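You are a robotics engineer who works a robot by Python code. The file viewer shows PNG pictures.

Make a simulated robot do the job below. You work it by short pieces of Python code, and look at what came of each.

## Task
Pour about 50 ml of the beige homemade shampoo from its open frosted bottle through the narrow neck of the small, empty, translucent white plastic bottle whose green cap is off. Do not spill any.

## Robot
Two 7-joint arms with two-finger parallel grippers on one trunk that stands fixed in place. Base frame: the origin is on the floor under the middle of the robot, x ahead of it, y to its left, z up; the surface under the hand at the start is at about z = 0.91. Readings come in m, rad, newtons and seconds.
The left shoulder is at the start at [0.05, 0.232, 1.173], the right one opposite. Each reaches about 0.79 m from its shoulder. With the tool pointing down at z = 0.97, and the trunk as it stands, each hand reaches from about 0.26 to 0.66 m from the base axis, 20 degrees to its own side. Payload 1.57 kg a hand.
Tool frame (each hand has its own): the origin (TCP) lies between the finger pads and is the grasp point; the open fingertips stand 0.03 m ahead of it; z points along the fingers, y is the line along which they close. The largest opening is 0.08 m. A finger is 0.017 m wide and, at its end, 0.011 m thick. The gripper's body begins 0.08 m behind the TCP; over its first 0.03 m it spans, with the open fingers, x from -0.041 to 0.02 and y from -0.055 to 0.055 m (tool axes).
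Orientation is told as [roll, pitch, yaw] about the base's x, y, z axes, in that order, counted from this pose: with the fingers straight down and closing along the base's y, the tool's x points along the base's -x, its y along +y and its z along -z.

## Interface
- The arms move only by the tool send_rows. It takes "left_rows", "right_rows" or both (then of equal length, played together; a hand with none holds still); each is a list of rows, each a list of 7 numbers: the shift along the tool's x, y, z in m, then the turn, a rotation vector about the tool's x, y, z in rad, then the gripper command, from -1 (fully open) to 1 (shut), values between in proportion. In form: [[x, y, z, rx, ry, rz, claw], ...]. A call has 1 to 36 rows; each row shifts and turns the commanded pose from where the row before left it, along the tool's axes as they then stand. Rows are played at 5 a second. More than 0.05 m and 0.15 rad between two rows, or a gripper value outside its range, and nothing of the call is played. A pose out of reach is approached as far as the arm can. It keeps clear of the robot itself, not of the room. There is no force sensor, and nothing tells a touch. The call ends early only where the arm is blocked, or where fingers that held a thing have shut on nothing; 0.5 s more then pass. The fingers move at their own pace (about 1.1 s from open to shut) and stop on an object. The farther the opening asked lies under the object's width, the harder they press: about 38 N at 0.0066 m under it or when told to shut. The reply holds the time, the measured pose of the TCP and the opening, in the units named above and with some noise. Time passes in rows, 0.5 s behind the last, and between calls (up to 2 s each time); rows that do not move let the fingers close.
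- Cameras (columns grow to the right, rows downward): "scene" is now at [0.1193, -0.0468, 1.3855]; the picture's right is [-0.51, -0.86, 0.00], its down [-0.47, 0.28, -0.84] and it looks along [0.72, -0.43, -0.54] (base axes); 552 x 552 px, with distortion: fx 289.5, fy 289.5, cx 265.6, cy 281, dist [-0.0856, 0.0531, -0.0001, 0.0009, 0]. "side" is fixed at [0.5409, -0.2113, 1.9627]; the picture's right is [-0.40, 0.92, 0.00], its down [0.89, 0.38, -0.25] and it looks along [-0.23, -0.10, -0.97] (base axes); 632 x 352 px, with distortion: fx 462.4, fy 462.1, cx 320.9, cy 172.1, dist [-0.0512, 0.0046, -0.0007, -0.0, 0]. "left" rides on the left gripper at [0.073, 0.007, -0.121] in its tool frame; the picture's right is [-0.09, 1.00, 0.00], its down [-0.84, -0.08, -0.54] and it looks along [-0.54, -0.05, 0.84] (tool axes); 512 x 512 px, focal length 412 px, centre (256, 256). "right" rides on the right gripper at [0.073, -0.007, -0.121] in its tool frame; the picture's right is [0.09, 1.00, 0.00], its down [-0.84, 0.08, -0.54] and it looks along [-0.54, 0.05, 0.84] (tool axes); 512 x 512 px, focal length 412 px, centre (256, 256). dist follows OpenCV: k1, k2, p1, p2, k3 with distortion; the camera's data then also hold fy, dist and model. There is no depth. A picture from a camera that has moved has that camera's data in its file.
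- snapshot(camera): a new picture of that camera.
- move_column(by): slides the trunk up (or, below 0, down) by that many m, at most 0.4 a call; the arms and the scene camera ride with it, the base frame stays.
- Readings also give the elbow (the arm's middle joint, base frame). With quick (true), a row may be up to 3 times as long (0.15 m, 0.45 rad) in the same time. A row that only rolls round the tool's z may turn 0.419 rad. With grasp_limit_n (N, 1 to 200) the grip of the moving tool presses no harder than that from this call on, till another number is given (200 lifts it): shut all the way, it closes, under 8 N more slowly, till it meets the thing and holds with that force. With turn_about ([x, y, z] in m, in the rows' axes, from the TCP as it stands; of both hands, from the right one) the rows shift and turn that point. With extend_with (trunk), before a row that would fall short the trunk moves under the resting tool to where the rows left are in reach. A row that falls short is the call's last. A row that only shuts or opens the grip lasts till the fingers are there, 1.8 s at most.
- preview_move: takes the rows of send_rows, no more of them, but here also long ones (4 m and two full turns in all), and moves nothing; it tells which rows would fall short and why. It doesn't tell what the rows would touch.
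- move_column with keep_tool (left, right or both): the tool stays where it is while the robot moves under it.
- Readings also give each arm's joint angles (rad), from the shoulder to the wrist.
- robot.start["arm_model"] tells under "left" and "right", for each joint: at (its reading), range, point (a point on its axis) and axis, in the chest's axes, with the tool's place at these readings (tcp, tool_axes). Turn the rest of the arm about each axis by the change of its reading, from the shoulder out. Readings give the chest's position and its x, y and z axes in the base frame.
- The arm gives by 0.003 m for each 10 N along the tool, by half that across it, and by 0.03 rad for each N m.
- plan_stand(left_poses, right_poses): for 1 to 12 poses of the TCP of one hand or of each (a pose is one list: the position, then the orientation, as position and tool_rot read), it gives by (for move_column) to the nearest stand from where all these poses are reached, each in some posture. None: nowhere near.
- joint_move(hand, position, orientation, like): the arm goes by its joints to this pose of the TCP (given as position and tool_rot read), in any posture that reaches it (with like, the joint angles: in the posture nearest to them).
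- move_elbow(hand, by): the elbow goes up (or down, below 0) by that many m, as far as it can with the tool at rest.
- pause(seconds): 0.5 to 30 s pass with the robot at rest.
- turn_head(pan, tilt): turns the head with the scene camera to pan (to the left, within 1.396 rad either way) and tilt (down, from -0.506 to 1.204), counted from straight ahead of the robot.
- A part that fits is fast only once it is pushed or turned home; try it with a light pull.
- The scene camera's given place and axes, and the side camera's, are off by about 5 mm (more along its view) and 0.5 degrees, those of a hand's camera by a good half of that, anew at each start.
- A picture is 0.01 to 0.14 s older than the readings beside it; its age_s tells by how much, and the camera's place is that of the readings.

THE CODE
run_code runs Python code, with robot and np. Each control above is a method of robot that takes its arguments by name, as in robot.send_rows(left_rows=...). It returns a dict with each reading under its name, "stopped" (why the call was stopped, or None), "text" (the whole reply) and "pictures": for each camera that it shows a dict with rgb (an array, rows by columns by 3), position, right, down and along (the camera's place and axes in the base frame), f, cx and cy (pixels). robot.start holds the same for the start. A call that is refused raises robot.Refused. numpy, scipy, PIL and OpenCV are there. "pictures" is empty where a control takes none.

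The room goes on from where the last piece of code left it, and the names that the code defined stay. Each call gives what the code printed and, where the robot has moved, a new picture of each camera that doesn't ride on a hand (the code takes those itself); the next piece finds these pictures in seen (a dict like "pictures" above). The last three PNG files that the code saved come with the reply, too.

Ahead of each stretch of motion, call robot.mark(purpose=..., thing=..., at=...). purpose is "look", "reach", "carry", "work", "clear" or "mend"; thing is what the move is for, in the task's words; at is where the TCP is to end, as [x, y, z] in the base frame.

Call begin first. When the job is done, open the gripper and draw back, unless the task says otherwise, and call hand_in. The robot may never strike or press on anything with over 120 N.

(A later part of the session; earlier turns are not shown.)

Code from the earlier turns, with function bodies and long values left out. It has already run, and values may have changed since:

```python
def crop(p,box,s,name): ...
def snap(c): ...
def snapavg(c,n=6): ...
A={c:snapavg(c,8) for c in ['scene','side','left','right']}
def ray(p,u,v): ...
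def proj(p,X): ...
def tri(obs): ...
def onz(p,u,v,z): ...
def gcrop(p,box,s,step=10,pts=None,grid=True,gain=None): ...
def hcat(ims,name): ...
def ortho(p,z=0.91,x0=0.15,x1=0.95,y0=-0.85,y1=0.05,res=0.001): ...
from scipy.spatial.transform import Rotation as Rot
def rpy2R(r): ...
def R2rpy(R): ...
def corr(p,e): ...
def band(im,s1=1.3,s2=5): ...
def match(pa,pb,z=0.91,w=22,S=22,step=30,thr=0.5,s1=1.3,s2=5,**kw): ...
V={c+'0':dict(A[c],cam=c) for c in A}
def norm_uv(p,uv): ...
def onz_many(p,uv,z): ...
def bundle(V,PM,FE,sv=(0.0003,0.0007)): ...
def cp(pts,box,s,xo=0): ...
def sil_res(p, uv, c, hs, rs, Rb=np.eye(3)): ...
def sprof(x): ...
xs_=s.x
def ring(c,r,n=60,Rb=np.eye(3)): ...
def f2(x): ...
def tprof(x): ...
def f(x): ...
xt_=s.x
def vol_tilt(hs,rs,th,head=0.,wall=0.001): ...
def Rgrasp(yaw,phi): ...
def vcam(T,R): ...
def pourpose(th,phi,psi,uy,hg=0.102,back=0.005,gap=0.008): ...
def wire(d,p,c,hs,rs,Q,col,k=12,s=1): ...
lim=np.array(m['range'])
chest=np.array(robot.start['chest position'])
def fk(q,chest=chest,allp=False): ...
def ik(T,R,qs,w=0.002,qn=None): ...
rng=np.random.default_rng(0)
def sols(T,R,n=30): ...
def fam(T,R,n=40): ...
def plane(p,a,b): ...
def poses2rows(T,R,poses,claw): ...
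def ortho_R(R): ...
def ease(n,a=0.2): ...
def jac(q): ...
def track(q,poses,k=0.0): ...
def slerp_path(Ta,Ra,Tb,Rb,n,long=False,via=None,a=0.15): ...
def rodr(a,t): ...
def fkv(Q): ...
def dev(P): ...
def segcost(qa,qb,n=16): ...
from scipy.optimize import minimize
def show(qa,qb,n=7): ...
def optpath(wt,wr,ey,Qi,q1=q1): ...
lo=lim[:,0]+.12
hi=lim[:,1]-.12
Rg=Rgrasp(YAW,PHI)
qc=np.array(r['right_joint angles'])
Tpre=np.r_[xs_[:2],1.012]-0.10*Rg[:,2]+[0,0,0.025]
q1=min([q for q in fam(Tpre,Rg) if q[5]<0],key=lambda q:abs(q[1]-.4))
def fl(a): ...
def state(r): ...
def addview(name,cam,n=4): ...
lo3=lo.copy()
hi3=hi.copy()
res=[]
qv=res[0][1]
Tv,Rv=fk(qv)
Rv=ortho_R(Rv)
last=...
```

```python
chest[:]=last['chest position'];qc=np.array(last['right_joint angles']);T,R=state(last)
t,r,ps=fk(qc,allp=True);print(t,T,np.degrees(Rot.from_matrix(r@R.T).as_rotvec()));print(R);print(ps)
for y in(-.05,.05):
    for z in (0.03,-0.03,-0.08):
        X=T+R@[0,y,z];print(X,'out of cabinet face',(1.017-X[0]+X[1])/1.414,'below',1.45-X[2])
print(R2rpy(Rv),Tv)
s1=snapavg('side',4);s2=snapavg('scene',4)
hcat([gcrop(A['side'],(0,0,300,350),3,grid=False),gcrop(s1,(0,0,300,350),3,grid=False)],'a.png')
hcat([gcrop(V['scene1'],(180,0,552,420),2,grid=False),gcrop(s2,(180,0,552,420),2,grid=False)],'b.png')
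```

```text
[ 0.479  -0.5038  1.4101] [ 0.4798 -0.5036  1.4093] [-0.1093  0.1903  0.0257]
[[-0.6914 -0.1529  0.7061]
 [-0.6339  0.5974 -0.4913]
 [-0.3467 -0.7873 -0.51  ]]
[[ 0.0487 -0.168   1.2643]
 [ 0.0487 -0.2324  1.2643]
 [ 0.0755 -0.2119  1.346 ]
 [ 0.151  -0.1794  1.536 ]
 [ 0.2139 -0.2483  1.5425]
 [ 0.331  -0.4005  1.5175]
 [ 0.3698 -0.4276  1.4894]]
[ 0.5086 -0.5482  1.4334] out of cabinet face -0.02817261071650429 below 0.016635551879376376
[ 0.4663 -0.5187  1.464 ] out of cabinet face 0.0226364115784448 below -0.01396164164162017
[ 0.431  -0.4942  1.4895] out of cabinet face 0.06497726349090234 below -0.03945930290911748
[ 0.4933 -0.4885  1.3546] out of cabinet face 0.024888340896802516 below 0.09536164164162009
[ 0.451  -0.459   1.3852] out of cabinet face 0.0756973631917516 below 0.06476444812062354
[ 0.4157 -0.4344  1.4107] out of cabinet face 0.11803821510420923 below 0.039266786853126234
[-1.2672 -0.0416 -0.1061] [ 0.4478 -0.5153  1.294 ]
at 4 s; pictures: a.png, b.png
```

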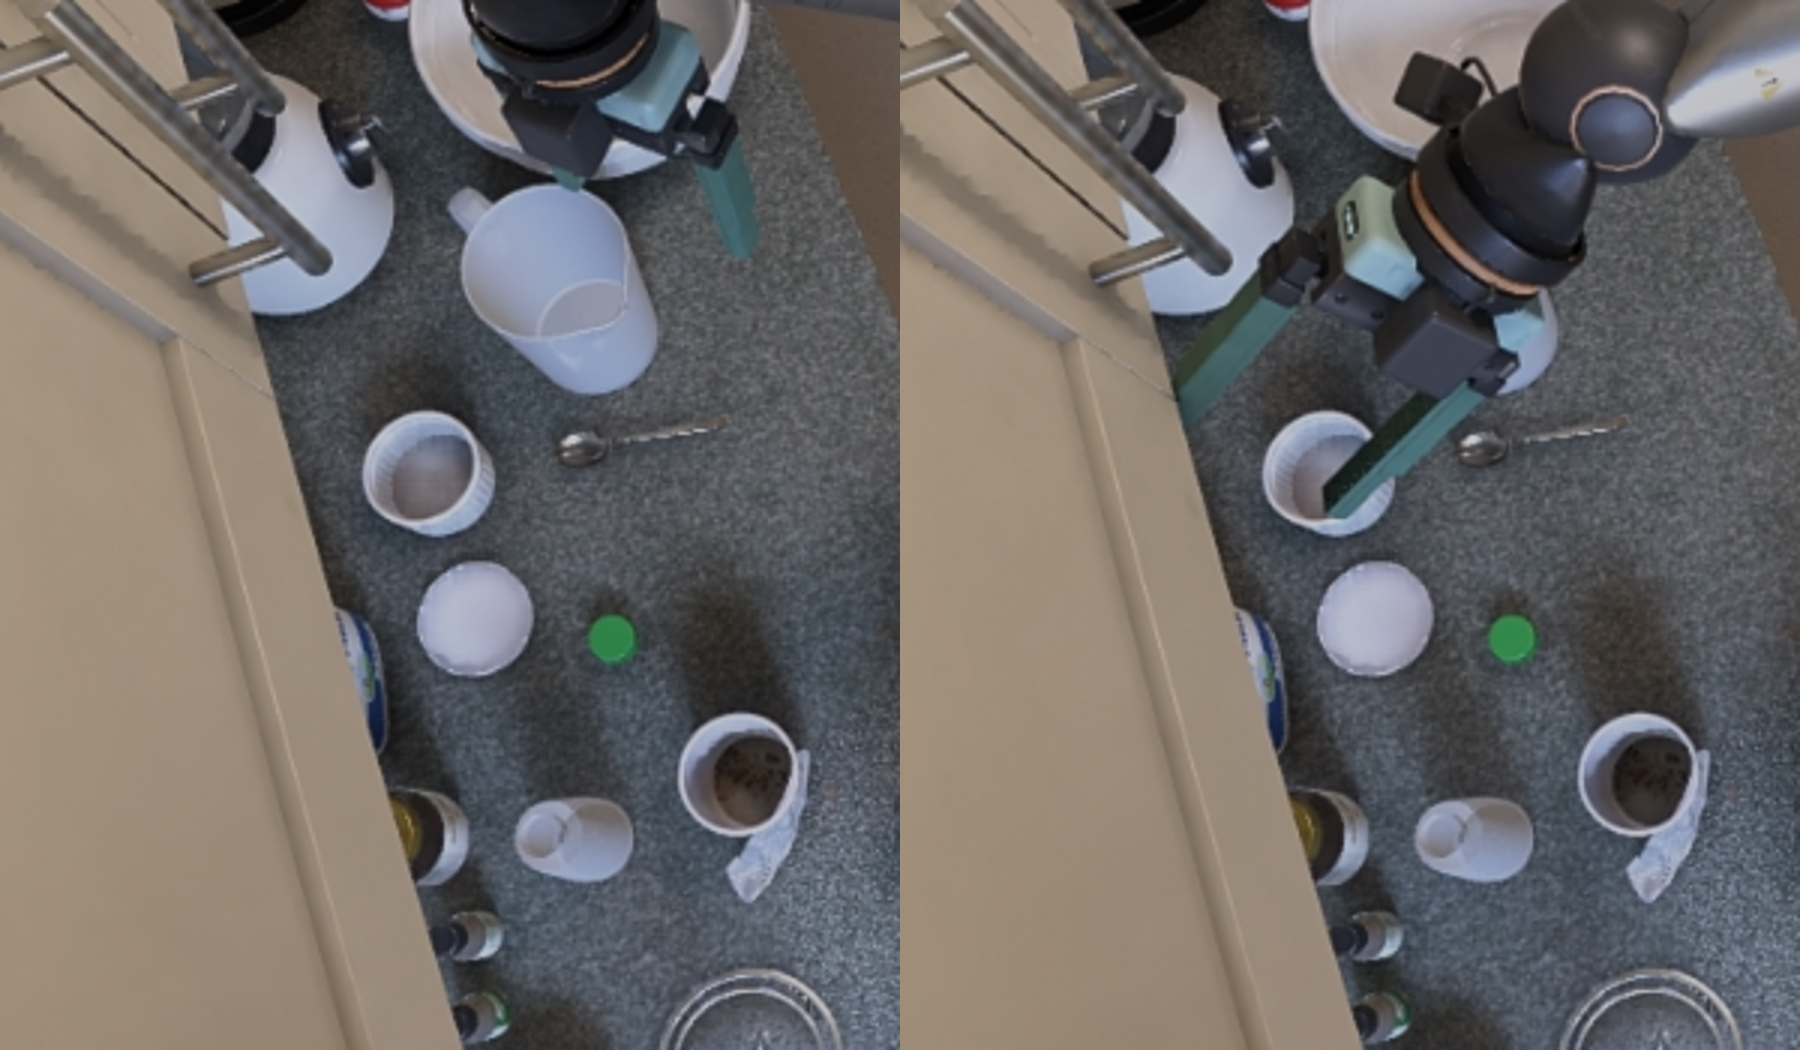

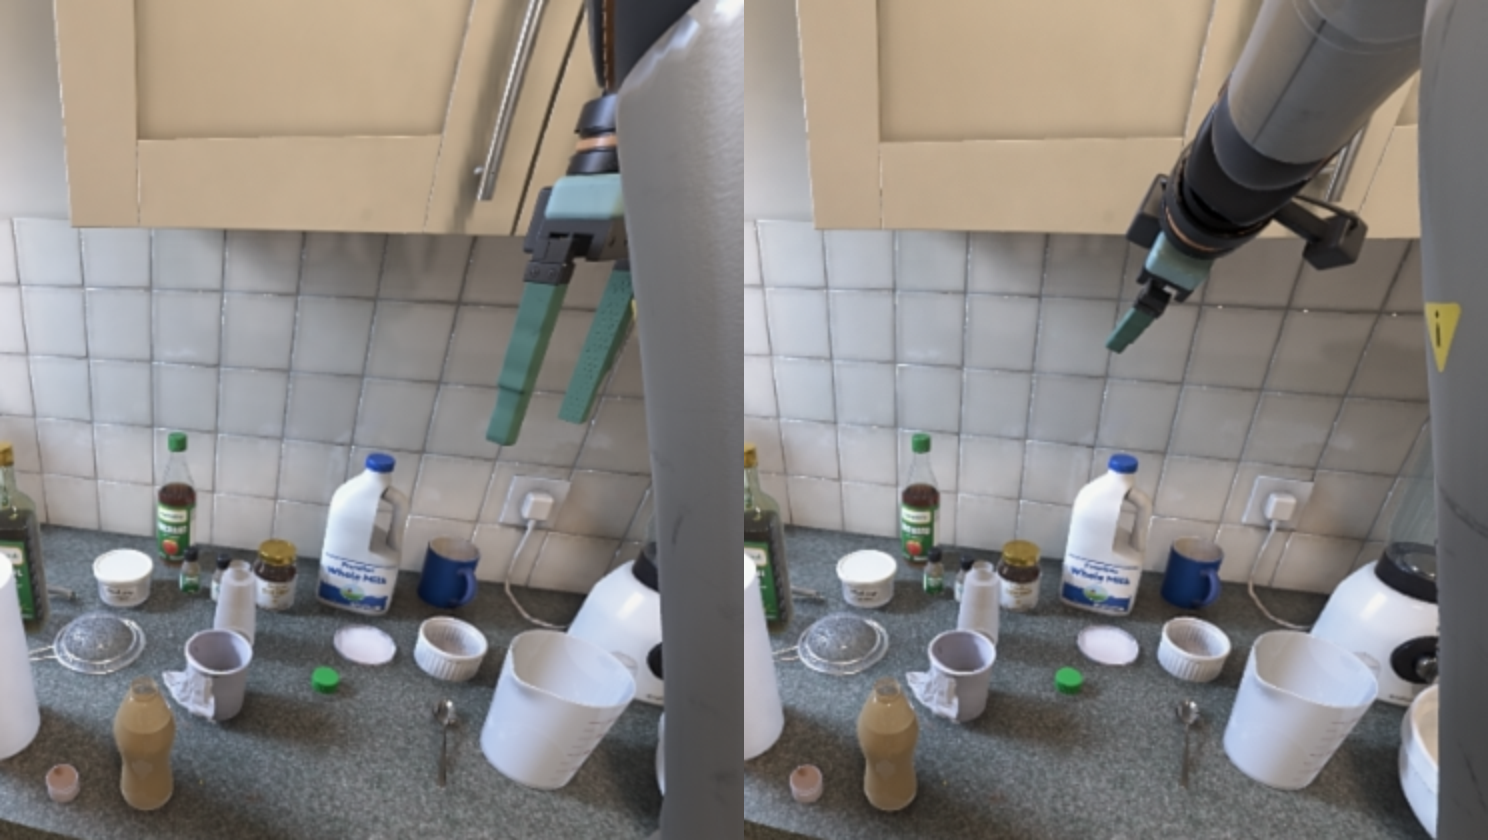

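```python
qo=np.array([2.717,-0.08,1.96,1.356,0.422,1.674,2.044])
for k in (1,1.25,1.5,1.75,2,2.5):
    t,r=fk(qo+k*(qc-qo));print(k,t-Tv,np.linalg.norm(Rot.from_matrix(r@Rv.T).as_rotvec()))
T,R=state(last)
print(np.linalg.norm(Rot.from_matrix(Rg@R.T).as_rotvec()))
poses=slerp_path(T,R,Tpre,Rg,24,via=np.array([0.42,-0.46,1.2]))
rows=poses2rows(T,R,poses,-1)
print(robot.preview_move(right_rows=rows)['text'])
for k in (0,0.03):
    for (q,e),(t,r) in list(zip(track(qc,poses,k),poses))[1::2]: print('  ',k,q.round(2),round(e,3),fk(q,allp=True)[2][3].round(2),t.round(3),r[:,2].round(2))
```

```text
1 [0.0313 0.0115 0.1161] 0.9840958147012192
1.25 [0.0316 0.0035 0.1366] 0.882221718409973
1.5 [ 0.0124 -0.0043  0.1514] 0.7512307087755674
1.75 [-0.0246 -0.0084  0.1585] 0.6021825549947065
2 [-0.0761 -0.0047  0.1583] 0.47521240981335466
2.5 [-0.2033  0.0407  0.147 ] 0.6243543446478355
2.5185355700234218
right hand would fall short: row 21, 22, 23 (row 21: joint 3, 6, 7 at its end (1 is at the shoulder); short by 0.006 m and 0.035 rad; another posture of the arm reaches the last pose; with extend_with the robot looks for a place from which the rows are in reach)
   0 [ 2.89 -0.2   2.33  1.77  1.01  0.36  1.15] 0.0 [ 0.13 -0.19  1.54] [ 0.477 -0.501  1.398] [ 0.73 -0.49 -0.48]
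   0 [ 2.97  0.12  2.57  2.02  0.9  -0.13  0.78] 0.279 [ 0.12 -0.28  1.55] [ 0.467 -0.493  1.365] [ 0.79 -0.48 -0.38]
   0 [ 2.97  0.24  2.57  2.25  0.1  -0.43  1.24] 0.362 [ 0.11 -0.31  1.54] [ 0.456 -0.48   1.325] [ 0.86 -0.44 -0.27]
   0 [ 2.97  0.2   2.53  2.34 -0.32 -0.81  1.51] 0.067 [ 0.11 -0.3   1.54] [ 0.446 -0.465  1.287] [ 0.92 -0.37 -0.17]
   0 [ 2.86  0.28  2.48  2.41 -0.47 -1.16  1.35] 0.0 [ 0.14 -0.33  1.53] [ 0.436 -0.448  1.25 ] [ 0.96 -0.27 -0.08]
   0 [ 2.67  0.37  2.46  2.42 -0.62 -1.46  1.14] 0.0 [ 0.18 -0.35  1.5 ] [ 0.427 -0.428  1.215] [ 0.99 -0.15 -0.02]
   0 [ 2.47  0.44  2.48  2.39 -0.75 -1.69  0.9 ] 0.0 [ 0.22 -0.37  1.46] [ 0.419 -0.405  1.18 ] [ 1.   -0.01  0.02]
   0 [ 2.27  0.45  2.52  2.34 -0.86 -1.85  0.67] 0.0 [ 0.26 -0.37  1.42] [ 0.411 -0.38   1.146] [0.99 0.13 0.03]
   0 [ 2.09  0.42  2.56  2.29 -0.94 -1.95  0.43] 0.0 [ 0.29 -0.36  1.38] [ 0.403 -0.353  1.114] [0.97 0.26 0.01]
   0 [ 1.95  0.34  2.57  2.24 -0.97 -2.01  0.21] 0.028 [ 0.31 -0.34  1.35] [ 0.397 -0.323  1.082] [ 0.92  0.38 -0.04]
   0 [ 1.86  0.26  2.57  2.22 -0.98 -2.01  0.04] 0.055 [ 0.32 -0.32  1.33] [ 0.391 -0.297  1.057] [ 0.88  0.47 -0.1 ]
   0 [ 1.83  0.22  2.57  2.22 -0.97 -2.01 -0.01] 0.059 [ 0.33 -0.31  1.32] [ 0.39  -0.287  1.049] [ 0.86  0.5  -0.12]
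   0.03 [ 2.85 -0.23  2.28  1.77  1.11  0.41  1.09] 0.0 [ 0.14 -0.18  1.54] [ 0.477 -0.501  1.398] [ 0.73 -0.49 -0.48]
   0.03 [ 2.97  0.14  2.57  2.03  1.02 -0.15  0.64] 0.316 [ 0.12 -0.28  1.55] [ 0.467 -0.493  1.365] [ 0.79 -0.48 -0.38]
   0.03 [ 2.97  0.25  2.57  2.25  0.12 -0.43  1.21] 0.377 [ 0.11 -0.32  1.54] [ 0.456 -0.48   1.325] [ 0.86 -0.44 -0.27]
   0.03 [ 2.97  0.22  2.54  2.34 -0.3  -0.8   1.47] 0.091 [ 0.11 -0.31  1.54] [ 0.446 -0.465  1.287] [ 0.92 -0.37 -0.17]
   0.03 [ 2.91  0.34  2.5   2.41 -0.47 -1.13  1.27] 0.0 [ 0.13 -0.34  1.53] [ 0.436 -0.448  1.25 ] [ 0.96 -0.27 -0.08]
   0.03 [ 2.76  0.47  2.48  2.42 -0.65 -1.39  1.03] 0.0 [ 0.16 -0.38  1.5 ] [ 0.427 -0.428  1.215] [ 0.99 -0.15 -0.02]
   0.03 [ 2.59  0.57  2.49  2.39 -0.82 -1.56  0.78] 0.0 [ 0.19 -0.4   1.46] [ 0.419 -0.405  1.18 ] [ 1.   -0.01  0.02]
   0.03 [ 2.42  0.64  2.54  2.34 -0.98 -1.66  0.52] 0.0 [ 0.21 -0.42  1.43] [ 0.411 -0.38   1.146] [0.99 0.13 0.03]
   0.03 [ 2.27  0.66  2.57  2.29 -1.1  -1.71  0.28] 0.044 [ 0.23 -0.42  1.4 ] [ 0.403 -0.353  1.114] [0.97 0.26 0.01]
   0.03 [ 2.11  0.6   2.57  2.25 -1.16 -1.75  0.06] 0.105 [ 0.26 -0.41  1.37] [ 0.397 -0.323  1.082] [ 0.92  0.38 -0.04]
   0.03 [ 1.97  0.45  2.57  2.23 -1.13 -1.83 -0.08] 0.124 [ 0.29 -0.37  1.35] [ 0.391 -0.297  1.057] [ 0.88  0.47 -0.1 ]
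   0.03 [ 1.88  0.3   2.57  2.22 -1.04 -1.94 -0.07] 0.088 [ 0.32 -0.33  1.33] [ 0.39  -0.287  1.049] [ 0.86  0.5  -0.12]
at 4 s; pictures: scene, side
```

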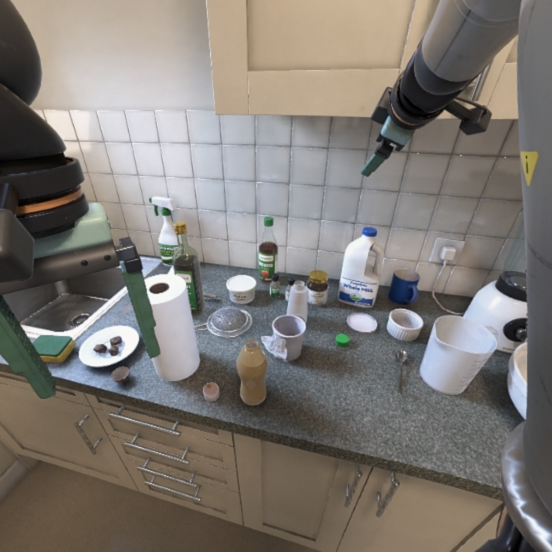

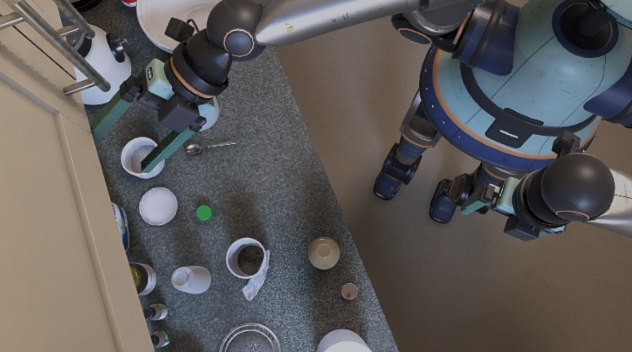

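```python
def swivel(q,T,R,n=70):
    out=[];q=q.copy();prev=None
    for i in range(n):
        t,r,J=jac(q);nv=np.linalg.svd(J)[2][-1]
        if prev is None: nv*=-np.sign(fk(q+1e-3*nv,allp=True)[2][3][2]-fk(q,allp=True)[2][3][2])
        else: nv*=np.sign(nv@prev)
        prev=nv;q=q+0.08*nv
        for _ in range(2):
            t,r,J=jac(q);q=q+np.linalg.pinv(J)@np.r_[T-t,Rot.from_matrix(R@r.T).as_rotvec()]
        out.append(q.copy())
    return out
for Tm,yaw,phi in [([0.52,-0.53,1.20],-20,15),([0.52,-0.50,1.19],-12,15),([0.53,-0.52,1.22],-20,5)]:
    Tm=np.array(Tm);Rm=Rgrasp(np.radians(yaw),np.radians(phi))
    poses=slerp_path(T,R,Tm,Rm,18,via=np.array([0.47,-0.495,1.29]))
    print(Tm,yaw,phi,robot.preview_move(right_rows=poses2rows(T,R,poses,-1))['text'])
    tr=track(qc,poses,0.02)
    for (q,e),(t,r) in list(zip(tr,poses))[1::2]: 
        print('  ',q.round(2),round(e,3),fk(q,allp=True)[2][3].round(2),t.round(3),'tip',(t+r@[0,-.05,.03]).round(3),'cam',(t+r@[.09,0,-.12]).round(3))
    for q in swivel(tr[-1][0],Tm,Rm)[::6]: print('   sw',q.round(2),fk(q,allp=True)[2][3].round(2))
    print(proj(vcam(Tm,Rm),[np.r_[xt_[:2],1.043],np.r_[xt_[:2],.91]]).round())
```

```text
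[ 0.52 -0.53  1.2 ] -20 15 every row is in reach
   [ 2.83 -0.23  2.27  1.75  1.05  0.42  1.12] 0.0 [ 0.15 -0.18  1.54] [ 0.479 -0.503  1.398] tip [ 0.511 -0.544  1.424] cam [ 0.333 -0.505  1.433]
   [ 2.96 -0.1   2.48  1.87  1.1   0.12  0.69] 0.0 [ 0.12 -0.22  1.55] [ 0.478 -0.502  1.369] tip [ 0.517 -0.532  1.4  ] cam [ 0.337 -0.512  1.418]
   [ 2.97  0.13  2.57  1.99  0.75 -0.19  0.58] 0.165 [ 0.12 -0.28  1.55] [ 0.479 -0.502  1.339] tip [ 0.524 -0.52   1.373] cam [ 0.345 -0.517  1.404]
   [ 2.97  0.19  2.57  2.05  0.3  -0.35  0.73] 0.131 [ 0.12 -0.3   1.54] [ 0.483 -0.504  1.311] tip [ 0.531 -0.509  1.342] cam [ 0.356 -0.518  1.391]
   [ 2.93  0.22  2.57  2.08  0.01 -0.49  0.75] 0.065 [ 0.13 -0.31  1.54] [ 0.488 -0.508  1.284] tip [ 0.539 -0.5    1.31 ] cam [ 0.371 -0.517  1.377]
   [ 2.81  0.24  2.57  2.07 -0.2  -0.63  0.7 ] 0.015 [ 0.16 -0.31  1.53] [ 0.495 -0.513  1.257] tip [ 0.547 -0.493  1.276] cam [ 0.388 -0.513  1.362]
   [ 2.69  0.25  2.54  2.03 -0.34 -0.75  0.6 ] 0.0 [ 0.19 -0.32  1.51] [ 0.504 -0.519  1.232] tip [ 0.554 -0.49   1.24 ] cam [ 0.407 -0.507  1.345]
   [ 2.55  0.25  2.49  1.97 -0.45 -0.85  0.51] 0.0 [ 0.22 -0.32  1.49] [ 0.515 -0.527  1.209] tip [ 0.561 -0.491  1.206] cam [ 0.426 -0.501  1.326]
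   [ 2.48  0.23  2.46  1.93 -0.49 -0.89  0.49] 0.0 [ 0.24 -0.31  1.48] [ 0.52 -0.53  1.2 ] tip [ 0.564 -0.493  1.192] cam [ 0.433 -0.498  1.318]
   sw [ 2.45  0.19  2.43  1.93 -0.49 -0.91  0.55] [ 0.24 -0.3   1.48]
   sw [ 2.25 -0.    2.25  1.93 -0.47 -1.05  0.86] [ 0.29 -0.25  1.44]
   sw [ 2.01 -0.15  2.02  1.93 -0.41 -1.17  1.15] [ 0.32 -0.21  1.38]
   sw [ 1.75 -0.24  1.78  1.93 -0.32 -1.27  1.42] [ 0.34 -0.18  1.31]
   sw [ 1.48 -0.26  1.52  1.93 -0.21 -1.34  1.69] [ 0.34 -0.18  1.24]
   sw [ 1.22 -0.22  1.27  1.93 -0.09 -1.38  1.97] [ 0.32 -0.19  1.17]
   sw [ 0.97 -0.1   1.03  1.93  0.04 -1.39  2.25] [ 0.3  -0.22  1.11]
   sw [ 0.74  0.07  0.82  1.94  0.18 -1.36  2.55] [ 0.26 -0.27  1.06]
   sw [ 0.54  0.29  0.64  1.94  0.3  -1.29  2.85] [ 0.21 -0.33  1.03]
   sw [ 0.37  0.54  0.5   1.94  0.41 -1.18  3.15] [ 0.15 -0.39  1.04]
   sw [ 0.21  0.81  0.38  1.94  0.47 -1.05  3.46] [ 0.11 -0.45  1.07]
   sw [ 0.04  1.08  0.3   1.94  0.49 -0.91  3.78] [ 0.07 -0.5   1.13]
[[118. 298.]
 [138. 378.]]
[ 0.52 -0.5   1.19] -12 15 every row is in reach
   [ 2.84 -0.23  2.28  1.75  1.05  0.41  1.1 ] 0.0 [ 0.15 -0.18  1.54] [ 0.479 -0.503  1.398] tip [ 0.511 -0.544  1.425] cam [ 0.333 -0.506  1.432]
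   [ 2.97 -0.03  2.54  1.89  1.08  0.05  0.63] 0.049 [ 0.12 -0.24  1.55] [ 0.478 -0.501  1.368] tip [ 0.517 -0.53   1.401] cam [ 0.336 -0.513  1.415]
   [ 2.97  0.18  2.57  2.03  0.59 -0.24  0.67] 0.224 [ 0.12 -0.3   1.54] [ 0.479 -0.5    1.339] tip [ 0.524 -0.515  1.373] cam [ 0.344 -0.518  1.399]
   [ 2.97  0.23  2.57  2.09  0.11 -0.4   0.85] 0.146 [ 0.11 -0.31  1.54] [ 0.483 -0.499  1.309] tip [ 0.531 -0.5    1.342] cam [ 0.355 -0.519  1.385]
   [ 2.94  0.26  2.57  2.11 -0.17 -0.56  0.85] 0.048 [ 0.12 -0.32  1.54] [ 0.488 -0.498  1.281] tip [ 0.537 -0.486  1.308] cam [ 0.369 -0.516  1.37 ]
   [ 2.82  0.28  2.57  2.1  -0.35 -0.71  0.75] 0.004 [ 0.15 -0.32  1.52] [ 0.495 -0.498  1.253] tip [ 0.544 -0.473  1.272] cam [ 0.386 -0.509  1.355]
   [ 2.69  0.29  2.53  2.06 -0.49 -0.84  0.63] 0.0 [ 0.18 -0.33  1.51] [ 0.504 -0.499  1.225] tip [ 0.55  -0.464  1.234] cam [ 0.404 -0.498  1.336]
   [ 2.55  0.28  2.5   2.   -0.59 -0.94  0.52] 0.0 [ 0.22 -0.32  1.49] [ 0.515 -0.5    1.2  ] tip [ 0.556 -0.458  1.197] cam [ 0.422 -0.486  1.317]
   [ 2.48  0.25  2.47  1.97 -0.62 -0.98  0.49] 0.0 [ 0.23 -0.32  1.48] [ 0.52 -0.5   1.19] tip [ 0.559 -0.457  1.182] cam [ 0.429 -0.481  1.308]
   sw [ 2.45  0.22  2.45  1.97 -0.61 -1.01  0.54] [ 0.24 -0.31  1.47]
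   sw [ 2.24  0.01  2.26  1.97 -0.55 -1.18  0.82] [ 0.29 -0.25  1.44]
   sw [ 2.01 -0.15  2.05  1.97 -0.45 -1.32  1.09] [ 0.32 -0.21  1.38]
   sw [ 1.75 -0.24  1.81  1.97 -0.32 -1.43  1.36] [ 0.34 -0.18  1.31]
   sw [ 1.48 -0.27  1.55  1.97 -0.18 -1.49  1.62] [ 0.34 -0.17  1.24]
   sw [ 1.21 -0.24  1.3   1.97 -0.03 -1.52  1.89] [ 0.32 -0.18  1.17]
   sw [ 0.96 -0.13  1.07  1.97  0.13 -1.51  2.16] [ 0.3  -0.21  1.1 ]
   sw [ 0.73  0.02  0.86  1.97  0.29 -1.45  2.44] [ 0.26 -0.25  1.05]
   sw [ 0.53  0.23  0.68  1.97  0.43 -1.34  2.73] [ 0.21 -0.31  1.03]
   sw [ 0.35  0.48  0.54  1.97  0.54 -1.2   3.01] [ 0.15 -0.38  1.03]
   sw [ 0.18  0.75  0.42  1.97  0.61 -1.03  3.3 ] [ 0.1  -0.44  1.06]
   sw [ 0.01  1.02  0.35  1.97  0.62 -0.85  3.61] [ 0.07 -0.49  1.12]
[[177. 275.]
 [183. 359.]]
[ 0.53 -0.52  1.22] -20 5 right hand would fall short: row 7, 14 (row 7: the arm would meet the robot's body; short by 0.004 m and 0.035 rad; another posture of the arm reaches the last pose; with extend_with the robot looks for a place from which the rows are in reach)
   [ 2.83 -0.24  2.27  1.75  1.05  0.41  1.12] 0.0 [ 0.15 -0.18  1.54] [ 0.479 -0.503  1.398] tip [ 0.51  -0.544  1.425] cam [ 0.333 -0.504  1.432]
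   [ 2.97 -0.09  2.51  1.89  1.1   0.05  0.69] 0.002 [ 0.12 -0.22  1.55] [ 0.479 -0.502  1.369] tip [ 0.516 -0.532  1.402] cam [ 0.336 -0.507  1.416]
   [ 2.97  0.1   2.57  2.01  0.65 -0.27  0.74] 0.152 [ 0.12 -0.27  1.55] [ 0.48  -0.501  1.341] tip [ 0.523 -0.52   1.377] cam [ 0.343 -0.509  1.401]
   [ 2.96  0.12  2.57  2.08  0.25 -0.46  0.89] 0.095 [ 0.12 -0.28  1.55] [ 0.484 -0.502  1.315] tip [ 0.531 -0.508  1.349] cam [ 0.353 -0.507  1.387]
   [ 2.83  0.11  2.57  2.11  0.02 -0.65  0.91] 0.036 [ 0.16 -0.27  1.54] [ 0.491 -0.505  1.29 ] tip [ 0.54  -0.497  1.32 ] cam [ 0.366 -0.504  1.373]
   [ 2.69  0.11  2.55  2.1  -0.12 -0.83  0.83] 0.0 [ 0.19 -0.28  1.52] [ 0.5   -0.508  1.267] tip [ 0.55  -0.489  1.29 ] cam [ 0.382 -0.498  1.359]
   [ 2.53  0.1   2.49  2.06 -0.22 -0.98  0.73] 0.0 [ 0.23 -0.27  1.49] [ 0.511 -0.512  1.246] tip [ 0.56  -0.484  1.259] cam [ 0.4   -0.491  1.343]
   [ 2.38  0.08  2.41  1.99 -0.28 -1.1   0.64] 0.0 [ 0.26 -0.27  1.46] [ 0.524 -0.518  1.227] tip [ 0.571 -0.483  1.229] cam [ 0.418 -0.484  1.327]
   [ 2.3   0.06  2.37  1.95 -0.29 -1.15  0.63] 0.0 [ 0.28 -0.26  1.45] [ 0.53 -0.52  1.22] tip [ 0.575 -0.483  1.217] cam [ 0.425 -0.482  1.32 ]
   sw [ 2.27  0.03  2.34  1.95 -0.28 -1.16  0.69] [ 0.28 -0.25  1.44]
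   sw [ 2.04 -0.15  2.12  1.95 -0.21 -1.23  0.99] [ 0.32 -0.21  1.39]
   sw [ 1.79 -0.26  1.88  1.95 -0.11 -1.28  1.28] [ 0.33 -0.18  1.32]
   sw [ 1.52 -0.31  1.61  1.95 -0.02 -1.3   1.56] [ 0.34 -0.16  1.25]
   sw [ 1.25 -0.28  1.35  1.95  0.08 -1.29  1.84] [ 0.32 -0.17  1.18]
   sw [ 1.   -0.19  1.1   1.95  0.17 -1.25  2.12] [ 0.3  -0.19  1.11]
   sw [ 0.76 -0.04  0.87  1.95  0.26 -1.19  2.42] [ 0.26 -0.24  1.06]
   sw [ 0.56  0.17  0.68  1.95  0.32 -1.11  2.73] [ 0.21 -0.29  1.03]
   sw [ 0.39  0.41  0.52  1.95  0.36 -1.    3.06] [ 0.17 -0.36  1.02]
   sw [ 0.24  0.67  0.39  1.95  0.35 -0.9   3.4 ] [ 0.12 -0.42  1.05]
   sw [ 0.11  0.93  0.29  1.95  0.3  -0.81  3.75] [ 0.09 -0.47  1.1 ]
   sw [-0.02  1.18  0.22  1.95  0.21 -0.74  4.12] [ 0.07 -0.51  1.15]
[[129. 365.]
 [142. 453.]]
at 4 s; pictures: scene, side
```

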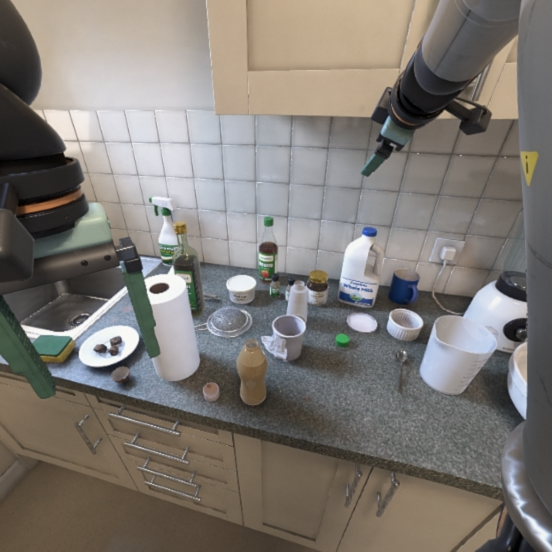

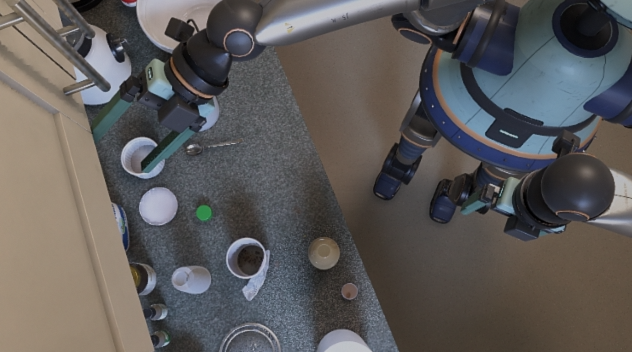

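```python
Tm=np.array([0.52,-0.55,1.19]);Rm=Rgrasp(np.radians(-12),np.radians(17))
rv=Rot.from_matrix(Rm@R.T).as_rotvec();via=np.array([0.455,-0.485,1.28])
S=ease(22,0.18);Sr=np.r_[0,0,0,ease(19,0.15)]
poses=[((1-s)**2*T+2*s*(1-s)*via+s*s*Tm,Rot.from_rotvec(rv*sr).as_matrix()@R) for s,sr in zip(S,Sr)]
rows=poses2rows(T,R,poses,-1);print(np.linalg.norm(np.array(rows)[:,3:6],axis=1).max())
pv=robot.preview_move(right_rows=rows)['text'];print(pv)
tr=track(qc,poses,0.02)
for q in swivel(tr[-1][0],Tm,Rm)[::6]: print('   sw',q.round(2),fk(q,allp=True)[2][3].round(2))
if pv.startswith('every row'):
    robot.mark(purpose='mend',thing='take the finger off the wall cabinet edge, on the way to the shampoo bottle',at=fl(Tm))
    last=robot.send_rows(right_rows=rows);print(last['text'])
    p=addview('right2','right');crop(p,(0,0,512,512),2,'a.png')
```

```text
0.13466502805058583
every row is in reach
   sw [ 2.49  0.38  2.42  1.81 -0.8  -0.9   0.59] [ 0.22 -0.35  1.47]
   sw [ 2.28  0.18  2.24  1.81 -0.71 -1.1   0.84] [ 0.28 -0.3   1.44]
   sw [ 2.04  0.03  2.04  1.81 -0.59 -1.28  1.09] [ 0.31 -0.26  1.39]
   sw [ 1.79 -0.07  1.81  1.81 -0.43 -1.42  1.34] [ 0.34 -0.23  1.32]
   sw [ 1.53 -0.1   1.57  1.81 -0.25 -1.51  1.6 ] [ 0.34 -0.22  1.25]
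   sw [ 1.27 -0.07  1.34  1.81 -0.06 -1.55  1.86] [ 0.33 -0.23  1.18]
   sw [ 1.02  0.02  1.12  1.81  0.14 -1.54  2.13] [ 0.3  -0.26  1.12]
   sw [ 0.79  0.16  0.91  1.81  0.33 -1.47  2.4 ] [ 0.26 -0.3   1.07]
   sw [ 0.58  0.35  0.74  1.81  0.51 -1.35  2.67] [ 0.21 -0.35  1.05]
   sw [ 0.38  0.58  0.59  1.81  0.66 -1.19  2.93] [ 0.15 -0.4   1.05]
   sw [ 0.18  0.83  0.48  1.81  0.77 -0.99  3.18] [ 0.1  -0.46  1.08]
   sw [-0.03  1.09  0.42  1.81  0.82 -0.78  3.44] [ 0.06 -0.5   1.13]
time: 9.0
left_position: [0.3473, -0.0122, 1.2897]
left_tool_rot: [-0.002, -0.001, 0.003]
left_grip_width: 0.0799
left_joint angles: [2.135, 0.152, -1.433, 1.491, -1.016, 1.81, -1.691]
left_elbow: [0.2971, 0.2576, 1.4239]
right_position: [0.5195, -0.5516, 1.1878]
right_tool_rot: [0.026, 1.259, 2.971]
right_grip_width: 0.0798
right_joint angles: [1.88, -0.028, 1.885, 1.803, 2.625, 1.386, -1.897]
right_elbow: [0.3346, -0.2457, 1.3507]
right joints allow a turn about the tool's z of: [5.76, -1.396]
trunk travel left (down, up): [-0.431, 0.012]
chest position: [0.0005, 0.0004, 1.2615]
chest axes: [[1.0, 0.0, -0.0001], [0.0, 1.0, -0.0001], [0.0001, 0.0001, 1.0]]
head pan, tilt: [-0.532, 0.574]
at 9 s; pictures: scene, side, a.png
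```

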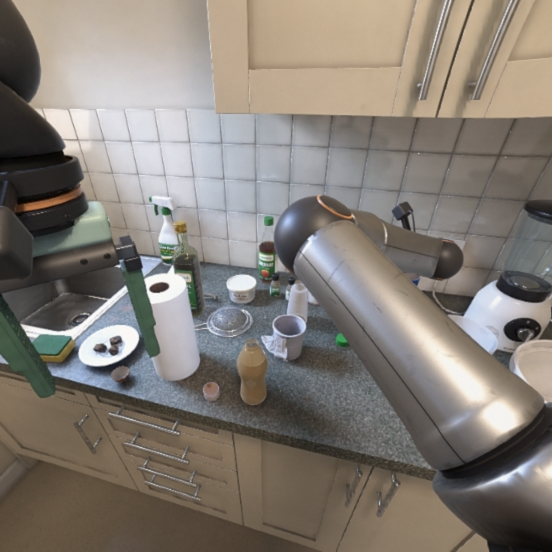

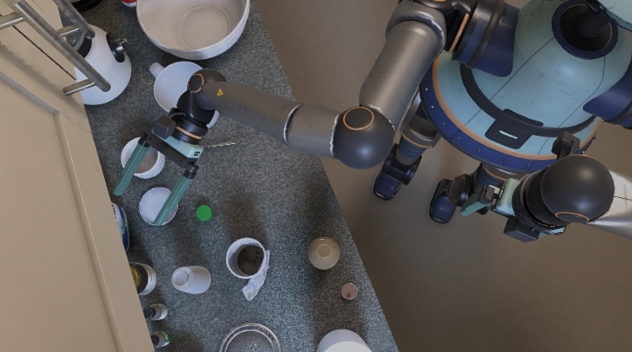

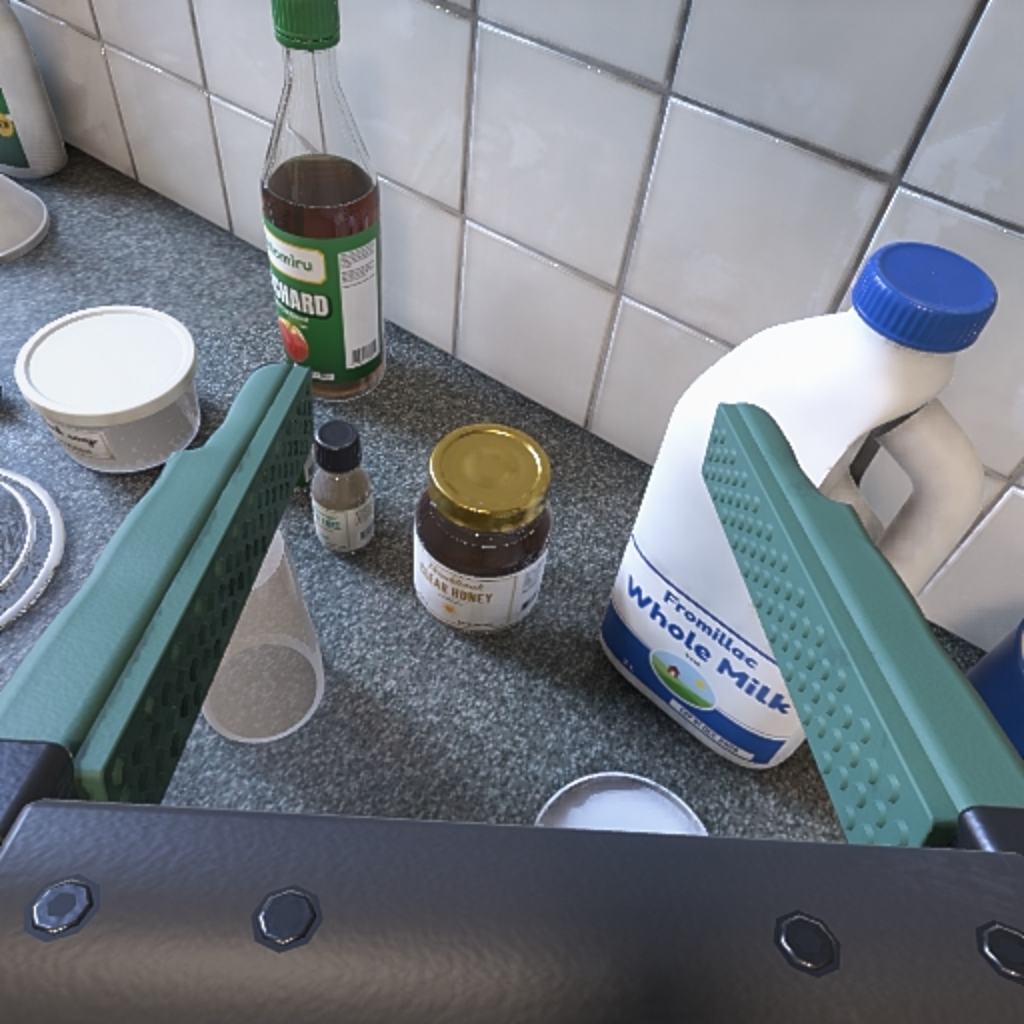

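```python
chest[:]=last['chest position'];qc=np.array(last['right_joint angles']);T,R=state(last)
print(T-Tm,Rot.from_matrix(R@Rm.T).as_rotvec())
def margin(q): return np.minimum(q-lim[:,0],lim[:,1]-q)
def best(T,R,n=40):
    S=[q for q in sols(T,R,n) if q[5]>0 and q[4]>0.5]
    return S
for yaw,phi in [(-15,10),(0,10),(15,10),(30,10),(0,22),(15,22),(30,22)]:
    Rg_=Rgrasp(np.radians(yaw),np.radians(phi));Tg_=np.r_[xs_[:2],1.012]-0.01*Rg_[:,2];Tp_=Tg_-0.075*Rg_[:,2]+[0,0,0.03]
    P1=slerp_path(Tm,Rm,Tp_,Rg_,8,a=0.01)+slerp_path(Tp_,Rg_,Tg_,Rg_,3,a=.01)
    Ta,Ra=pourpose(np.radians(45),np.radians(phi),np.radians(33),np.radians(55),gap=0.03)[:2];Tb,Rb=pourpose(np.radians(78),np.radians(phi),np.radians(33),np.radians(55))[:2]
    P1+=slerp_path(Tg_,Rg_,Ta,Ra,12,via=np.array([0.42,-0.4,1.15]),a=.01)+slerp_path(Ta,Ra,Tb,Rb,5,a=.01)
    print(yaw,phi,robot.preview_move(right_rows=poses2rows(Tm,Rm,P1,-1))['text'])
    tr=track(qc,P1,0.02)
    for i in (3,7,10,16,22,27): print('    ',i+1,tr[i][0].round(2),round(tr[i][1],3),fk(tr[i][0],allp=True)[2][3].round(2))
```

```text
[-0.0005 -0.0016 -0.0022] [-0.0048  0.0163  0.014 ]
-15 10 right hand would fall short: row 4, 5, 6, 7, 8, 9, 10, 11 (row 4: joint 3, 5 at its end (1 is at the shoulder); short by 0.023 m and 0.017 rad; another posture of the arm reaches the last pose; with extend_with the robot looks for a place from which the rows are in reach)
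     4 [ 2.   -0.4   2.39  2.41  2.86  1.49 -2.28] 0.238 [ 0.31 -0.13  1.36]
     8 [ 2.09 -0.4   2.57  2.51  2.86  1.71 -2.83] 0.566 [ 0.3  -0.13  1.38]
     11 [ 1.92 -0.4   2.57  2.39  2.86  1.51 -2.69] 0.587 [ 0.32 -0.13  1.34]
     17 [ 2.05 -0.31  2.48  2.29  2.86  1.31 -2.75] 0.162 [ 0.31 -0.15  1.38]
     23 [ 1.49 -0.15  1.86  1.46  2.75  0.94 -2.34] 0.0 [ 0.34 -0.21  1.23]
     28 [ 1.18 -0.28  1.34  1.45  2.47  0.78 -2.07] 0.0 [ 0.32 -0.17  1.16]
0 10 right hand would fall short: row 6, 7, 8, 9, 10, 11 (row 6: joint 3, 5 at its end (1 is at the shoulder); short by 0.048 m and 0.035 rad; another posture of the arm reaches the last pose; with extend_with the robot looks for a place from which the rows are in reach)
     4 [ 1.86 -0.36  2.21  2.35  2.86  1.68 -2.19] 0.128 [ 0.32 -0.14  1.33]
     8 [ 1.96 -0.16  2.57  2.51  2.86  1.98 -2.97] 0.313 [ 0.33 -0.2   1.36]
     11 [ 1.86 -0.3   2.57  2.29  2.86  1.7  -2.81] 0.373 [ 0.33 -0.16  1.33]
     17 [ 1.99 -0.28  2.37  2.25  2.85  1.42 -2.69] 0.0 [ 0.32 -0.16  1.36]
     23 [ 1.45 -0.16  1.81  1.46  2.77  0.96 -2.29] 0.0 [ 0.34 -0.2   1.22]
     28 [ 1.15 -0.27  1.29  1.45  2.48  0.8  -2.04] 0.0 [ 0.32 -0.17  1.15]
15 10 right hand would fall short: row 7, 8, 10, 11 (row 7: joint 3, 6 at its end (1 is at the shoulder); short by 0.005 m and 0.0 rad; another posture of the arm reaches the last pose; with extend_with the robot looks for a place from which the rows are in reach)
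     4 [ 1.74 -0.27  2.07  2.26  2.86  1.84 -2.13] 0.034 [ 0.34 -0.17  1.3 ]
     8 [ 1.77 -0.22  2.57  2.45  2.86  2.01 -2.78] 0.159 [ 0.34 -0.18  1.3 ]
     11 [ 1.75 -0.29  2.57  2.17  2.86  1.84 -2.72] 0.144 [ 0.33 -0.16  1.29]
     17 [ 1.81 -0.32  2.15  2.2   2.76  1.6  -2.51] 0.0 [ 0.33 -0.15  1.32]
     23 [ 1.36 -0.18  1.69  1.46  2.81  0.99 -2.19] 0.0 [ 0.34 -0.2   1.2 ]
     28 [ 1.09 -0.25  1.2   1.45  2.51  0.84 -1.96] 0.0 [ 0.31 -0.18  1.13]
30 10 right hand would fall short: row 8 (row 8: joint 6, 7 at its end (1 is at the shoulder); short by 0.007 m and 0.017 rad; another posture of the arm reaches the last pose; with extend_with the robot looks for a place from which the rows are in reach)
     4 [ 1.7  -0.17  2.01  2.14  2.79  1.96 -2.14] 0.0 [ 0.34 -0.2   1.29]
     8 [ 1.78 -0.03  2.48  2.26  2.39  2.01 -2.92] 0.142 [ 0.34 -0.24  1.31]
     11 [ 1.71 -0.17  2.57  2.04  2.64  1.92 -2.78] 0.038 [ 0.34 -0.19  1.29]
     17 [ 1.82 -0.23  2.12  2.13  2.61  1.69 -2.56] 0.0 [ 0.33 -0.18  1.32]
     23 [ 1.4  -0.18  1.74  1.46  2.8   0.98 -2.23] 0.0 [ 0.34 -0.2   1.21]
     28 [ 1.11 -0.26  1.24  1.45  2.5   0.83 -1.99] 0.0 [ 0.31 -0.17  1.14]
0 22 right hand would fall short: row 6, 7, 8, 9, 10, 11 (row 6: joint 3, 4, 5 at its end (1 is at the shoulder); short by 0.016 m and 0.017 rad; another posture of the arm reaches the last pose; with extend_with the robot looks for a place from which the rows are in reach)
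     4 [ 1.78 -0.4   2.02  2.35  2.86  1.61 -1.99] 0.078 [ 0.32 -0.13  1.31]
     8 [ 2.15 -0.4   2.57  2.51  2.86  1.59 -2.61] 0.158 [ 0.29 -0.13  1.4 ]
     11 [ 1.95 -0.4   2.57  2.34  2.86  1.41 -2.57] 0.214 [ 0.31 -0.13  1.35]
     17 [ 2.04 -0.4   2.28  2.24  2.67  1.15 -2.48] 0.023 [ 0.3  -0.13  1.37]
     23 [ 1.48 -0.22  1.75  1.42  2.45  0.79 -2.  ] 0.0 [ 0.34 -0.19  1.23]
     28 [ 1.22 -0.31  1.34  1.34  1.99  0.65 -1.67] 0.0 [ 0.32 -0.16  1.17]
15 22 right hand would fall short: row 8 (row 8: joint 4 at its end (1 is at the shoulder); short by 0.032 m and 0.035 rad; another posture of the arm reaches the last pose; with extend_with the robot looks for a place from which the rows are in reach)
     4 [ 1.72 -0.35  1.94  2.27  2.79  1.78 -2.02] 0.0 [ 0.33 -0.15  1.3 ]
     8 [ 1.9  -0.4   2.47  2.51  2.81  1.88 -2.52] 0.066 [ 0.32 -0.13  1.33]
     11 [ 1.85 -0.4   2.57  2.24  2.86  1.61 -2.58] 0.043 [ 0.32 -0.13  1.32]
     17 [ 1.91 -0.4   2.11  2.2   2.55  1.34 -2.4 ] 0.019 [ 0.32 -0.13  1.34]
     23 [ 1.41 -0.23  1.66  1.42  2.47  0.83 -1.93] 0.0 [ 0.34 -0.18  1.21]
     28 [ 1.17 -0.3   1.26  1.34  2.03  0.69 -1.63] 0.0 [ 0.32 -0.16  1.16]
30 22 every row is in reach
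     4 [ 1.72 -0.22  1.92  2.15  2.68  1.89 -2.09] 0.0 [ 0.34 -0.18  1.3 ]
     8 [ 1.73 -0.36  2.19  2.35  2.52  2.01 -2.54] 0.1 [ 0.33 -0.14  1.29]
     11 [ 1.69 -0.4   2.37  2.12  2.71  1.81 -2.51] 0.024 [ 0.33 -0.13  1.28]
     17 [ 1.73 -0.4   1.91  2.14  2.51  1.56 -2.31] 0.008 [ 0.33 -0.13  1.3 ]
     23 [ 1.32 -0.23  1.53  1.42  2.51  0.88 -1.84] 0.0 [ 0.33 -0.18  1.19]
     28 [ 1.11 -0.27  1.16  1.34  2.08  0.75 -1.58] 0.0 [ 0.31 -0.17  1.14]
at 9 s; pictures: scene, side
```

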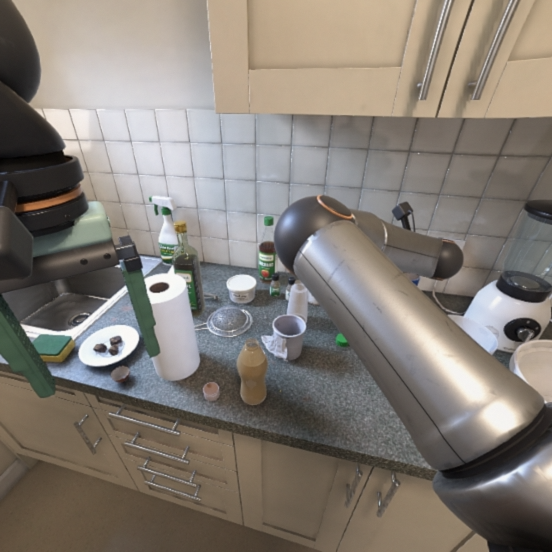

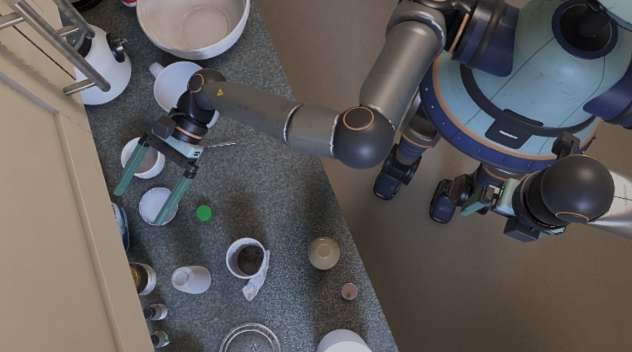

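```python
def maxmargin(T,R,qs):
    def eq(x):
        P,Rr,ps=fkv(x[None,:7]);return np.r_[P[0]-T,0.2*Rot.from_matrix(Rr[0]@R.T).as_rotvec()]
    s=minimize(lambda x:-x[7],np.r_[qs,0],constraints=[dict(type='eq',fun=eq),dict(type='ineq',fun=lambda x:np.r_[x[:7]-lim[:,0]-x[7],lim[:,1]-x[:7]-x[7]])],method='SLSQP')
    return s.x[:7],s.x[7]
cz=chest[2]
for dz in (0,-0.09,-0.16):
    chest[2]=cz+dz
    for phi in (12,20,28):
        for yaw in (15,25,35,45):
            Rg_=Rgrasp(np.radians(yaw),np.radians(phi));Tg_=np.r_[xs_[:2],1.012]-0.01*Rg_[:,2];Tp_=Tg_-0.06*Rg_[:,2]+[0,0,0.03]
            q,mg=maxmargin(Tg_,Rg_,np.array([1.8,-.2,2.3,2.1,2.6,1.8,-2.6]));qp,mp=maxmargin(Tp_,Rg_,q)
            print(dz,phi,yaw,round(mg,2),round(mp,2),q.round(2),fk(q,allp=True)[2][3].round(2),qp.round(2))
chest[2]=cz
```

```text
0 12 15 -0.14 -0.06 [ 1.76 -0.31  2.71  2.18  3.    1.81 -2.71] [ 0.33 -0.15  1.3 ] [ 1.8  -0.3   2.63  2.43  2.93  2.03 -2.7 ]
0 12 25 0.02 -0.0 [ 1.68 -0.31  2.54  2.1   2.84  1.9  -2.64] [ 0.33 -0.15  1.28] [ 1.85 -0.08  2.57  2.32  2.51  2.01 -2.9 ]
0 12 35 0.07 0.05 [ 1.68 -0.2   2.5   2.    2.59  1.94 -2.72] [ 0.34 -0.18  1.28] [ 1.88  0.04  2.51  2.17  2.22  1.96 -2.95]
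0 12 45 0.08 0.07 [ 1.7  -0.09  2.49  1.87  2.33  1.93 -2.79] [ 0.34 -0.22  1.28] [ 1.88  0.11  2.46  2.    2.02  1.94 -2.93]
0 20 15 -0.08 0.0 [ 1.83 -0.4   2.65  2.23  2.94  1.65 -2.61] [ 0.32 -0.13  1.32] [ 1.92 -0.4   2.56  2.49  2.83  1.85 -2.61]
0 20 25 0.05 0.11 [ 1.77 -0.35  2.52  2.16  2.74  1.76 -2.61] [ 0.33 -0.14  1.3 ] [ 1.91 -0.24  2.46  2.38  2.52  1.9  -2.73]
0 20 35 0.12 0.15 [ 1.74 -0.28  2.44  2.06  2.54  1.82 -2.65] [ 0.34 -0.16  1.3 ] [ 1.95 -0.09  2.42  2.24  2.22  1.86 -2.83]
0 20 45 0.16 0.16 [ 1.74 -0.19  2.41  1.93  2.33  1.85 -2.71] [ 0.34 -0.19  1.3 ] [ 1.95 -0.    2.38  2.07  2.01  1.85 -2.84]
0 28 15 -0.05 -0.01 [ 1.93 -0.46  2.62  2.26  2.83  1.47 -2.53] [ 0.31 -0.11  1.34] [ 2.12 -0.41  2.58  2.51  2.66  1.59 -2.59]
0 28 25 0.03 0.11 [ 1.89 -0.37  2.53  2.19  2.62  1.57 -2.59] [ 0.32 -0.14  1.33] [ 2.07 -0.29  2.45  2.41  2.39  1.67 -2.67]
0 28 35 0.11 0.2 [ 1.86 -0.3   2.46  2.09  2.42  1.64 -2.64] [ 0.33 -0.16  1.33] [ 2.04 -0.2   2.36  2.27  2.17  1.72 -2.71]
0 28 45 0.17 0.25 [ 1.83 -0.24  2.4   1.97  2.24  1.7  -2.67] [ 0.33 -0.18  1.32] [ 2.01 -0.12  2.32  2.11  1.99  1.76 -2.74]
-0.09 12 15 -0.04 -0.09 [ 2.04 -0.44  2.61  2.38  2.91  1.74 -2.54] [ 0.3  -0.11  1.28] [ 2.11 -0.43  2.48  2.61  2.75  1.93 -2.53]
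-0.09 12 25 0.06 0.03 [ 2.   -0.34  2.51  2.3   2.66  1.85 -2.59] [ 0.31 -0.14  1.27] [ 2.12 -0.24  2.38  2.48  2.4   1.97 -2.69]
-0.09 12 35 0.11 0.16 [ 1.99 -0.23  2.45  2.18  2.41  1.9  -2.66] [ 0.32 -0.18  1.27] [ 2.23 -0.    2.4   2.32  2.05  1.84 -2.84]
-0.09 12 45 0.12 0.18 [ 2.   -0.12  2.45  2.05  2.17  1.89 -2.72] [ 0.32 -0.21  1.28] [ 2.22  0.09  2.39  2.14  1.85  1.83 -2.82]
-0.09 20 15 -0.05 -0.1 [ 2.17 -0.45  2.62  2.4   2.75  1.54 -2.52] [ 0.28 -0.11  1.31] [ 2.33 -0.46  2.48  2.62  2.54  1.66 -2.51]
-0.09 20 25 0.05 0.02 [ 2.13 -0.35  2.52  2.32  2.52  1.65 -2.57] [ 0.3  -0.14  1.31] [ 2.25 -0.33  2.33  2.49  2.29  1.78 -2.58]
-0.09 20 35 0.13 0.18 [ 2.08 -0.27  2.44  2.21  2.31  1.73 -2.61] [ 0.31 -0.16  1.3 ] [ 2.22 -0.21  2.27  2.34  2.06  1.83 -2.64]
-0.09 20 45 0.19 0.25 [ 2.04 -0.21  2.38  2.08  2.14  1.8  -2.63] [ 0.32 -0.18  1.29] [ 2.28 -0.04  2.31  2.16  1.82  1.75 -2.7 ]
-0.09 28 15 -0.06 -0.07 [ 2.3  -0.46  2.63  2.39  2.6   1.33 -2.46] [ 0.26 -0.11  1.34] [ 2.54 -0.47  2.51  2.58  2.34  1.36 -2.43]
-0.09 28 25 0.03 0.05 [ 2.25 -0.37  2.53  2.31  2.38  1.44 -2.52] [ 0.28 -0.14  1.33] [ 2.44 -0.36  2.37  2.47  2.12  1.51 -2.49]
-0.09 28 35 0.11 0.19 [ 2.2  -0.29  2.46  2.21  2.19  1.53 -2.56] [ 0.29 -0.16  1.33] [ 2.42 -0.21  2.33  2.32  1.91  1.55 -2.56]
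-0.09 28 45 0.17 0.27 [ 2.15 -0.23  2.4   2.09  2.02  1.62 -2.58] [ 0.3  -0.18  1.32] [ 2.36 -0.13  2.29  2.16  1.75  1.63 -2.58]
-0.16 12 15 -0.04 -0.14 [ 2.35 -0.44  2.61  2.47  2.71  1.59 -2.5 ] [ 0.25 -0.11  1.28] [ 2.51 -0.45  2.44  2.66  2.47  1.68 -2.49]
-0.16 12 25 0.07 -0.01 [ 2.3  -0.34  2.5   2.38  2.47  1.7  -2.55] [ 0.27 -0.15  1.28] [ 2.41 -0.31  2.29  2.52  2.22  1.82 -2.55]
-0.16 12 35 0.15 0.16 [ 2.25 -0.25  2.42  2.26  2.26  1.8  -2.57] [ 0.28 -0.17  1.27] [ 2.4  -0.16  2.26  2.36  1.99  1.85 -2.61]
-0.16 12 45 0.17 0.25 [ 2.23 -0.16  2.4   2.12  2.06  1.84 -2.6 ] [ 0.29 -0.2   1.27] [ 2.46  0.03  2.32  2.17  1.75  1.76 -2.65]
-0.16 20 15 -0.05 -0.1 [ 2.49 -0.45  2.62  2.45  2.55  1.37 -2.44] [ 0.23 -0.11  1.3 ] [ 2.72 -0.47  2.47  2.61  2.27  1.39 -2.39]
-0.16 20 25 0.05 0.02 [ 2.43 -0.35  2.51  2.37  2.32  1.49 -2.49] [ 0.25 -0.14  1.3 ] [ 2.61 -0.34  2.32  2.49  2.05  1.55 -2.45]
-0.16 20 35 0.13 0.18 [ 2.37 -0.27  2.43  2.25  2.13  1.6  -2.52] [ 0.26 -0.17  1.3 ] [ 2.53 -0.22  2.25  2.33  1.87  1.66 -2.49]
-0.16 20 45 0.19 0.31 [ 2.3  -0.21  2.37  2.12  1.97  1.7  -2.53] [ 0.28 -0.18  1.28] [ 2.5  -0.09  2.26  2.16  1.71  1.7  -2.51]
-0.16 28 15 -0.06 -0.02 [ 2.6  -0.46  2.63  2.41  2.37  1.16 -2.33] [ 0.2  -0.11  1.32] [ 2.93 -0.42  2.56  2.53  2.05  1.07 -2.25]
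-0.16 28 25 0.03 0.09 [ 2.53 -0.37  2.53  2.33  2.17  1.29 -2.38] [ 0.22 -0.14  1.32] [ 2.81 -0.31  2.42  2.43  1.86  1.25 -2.31]
-0.16 28 35 0.11 0.21 [ 2.47 -0.29  2.46  2.23  2.    1.41 -2.42] [ 0.24 -0.16  1.32] [ 2.73 -0.2   2.36  2.29  1.69  1.36 -2.36]
-0.16 28 45 0.17 0.27 [ 2.4  -0.23  2.4   2.1   1.85  1.53 -2.45] [ 0.26 -0.18  1.3 ] [ 2.62 -0.13  2.3   2.12  1.58  1.53 -2.38]
at 9 s; pictures: none, as the robot has not moved
```

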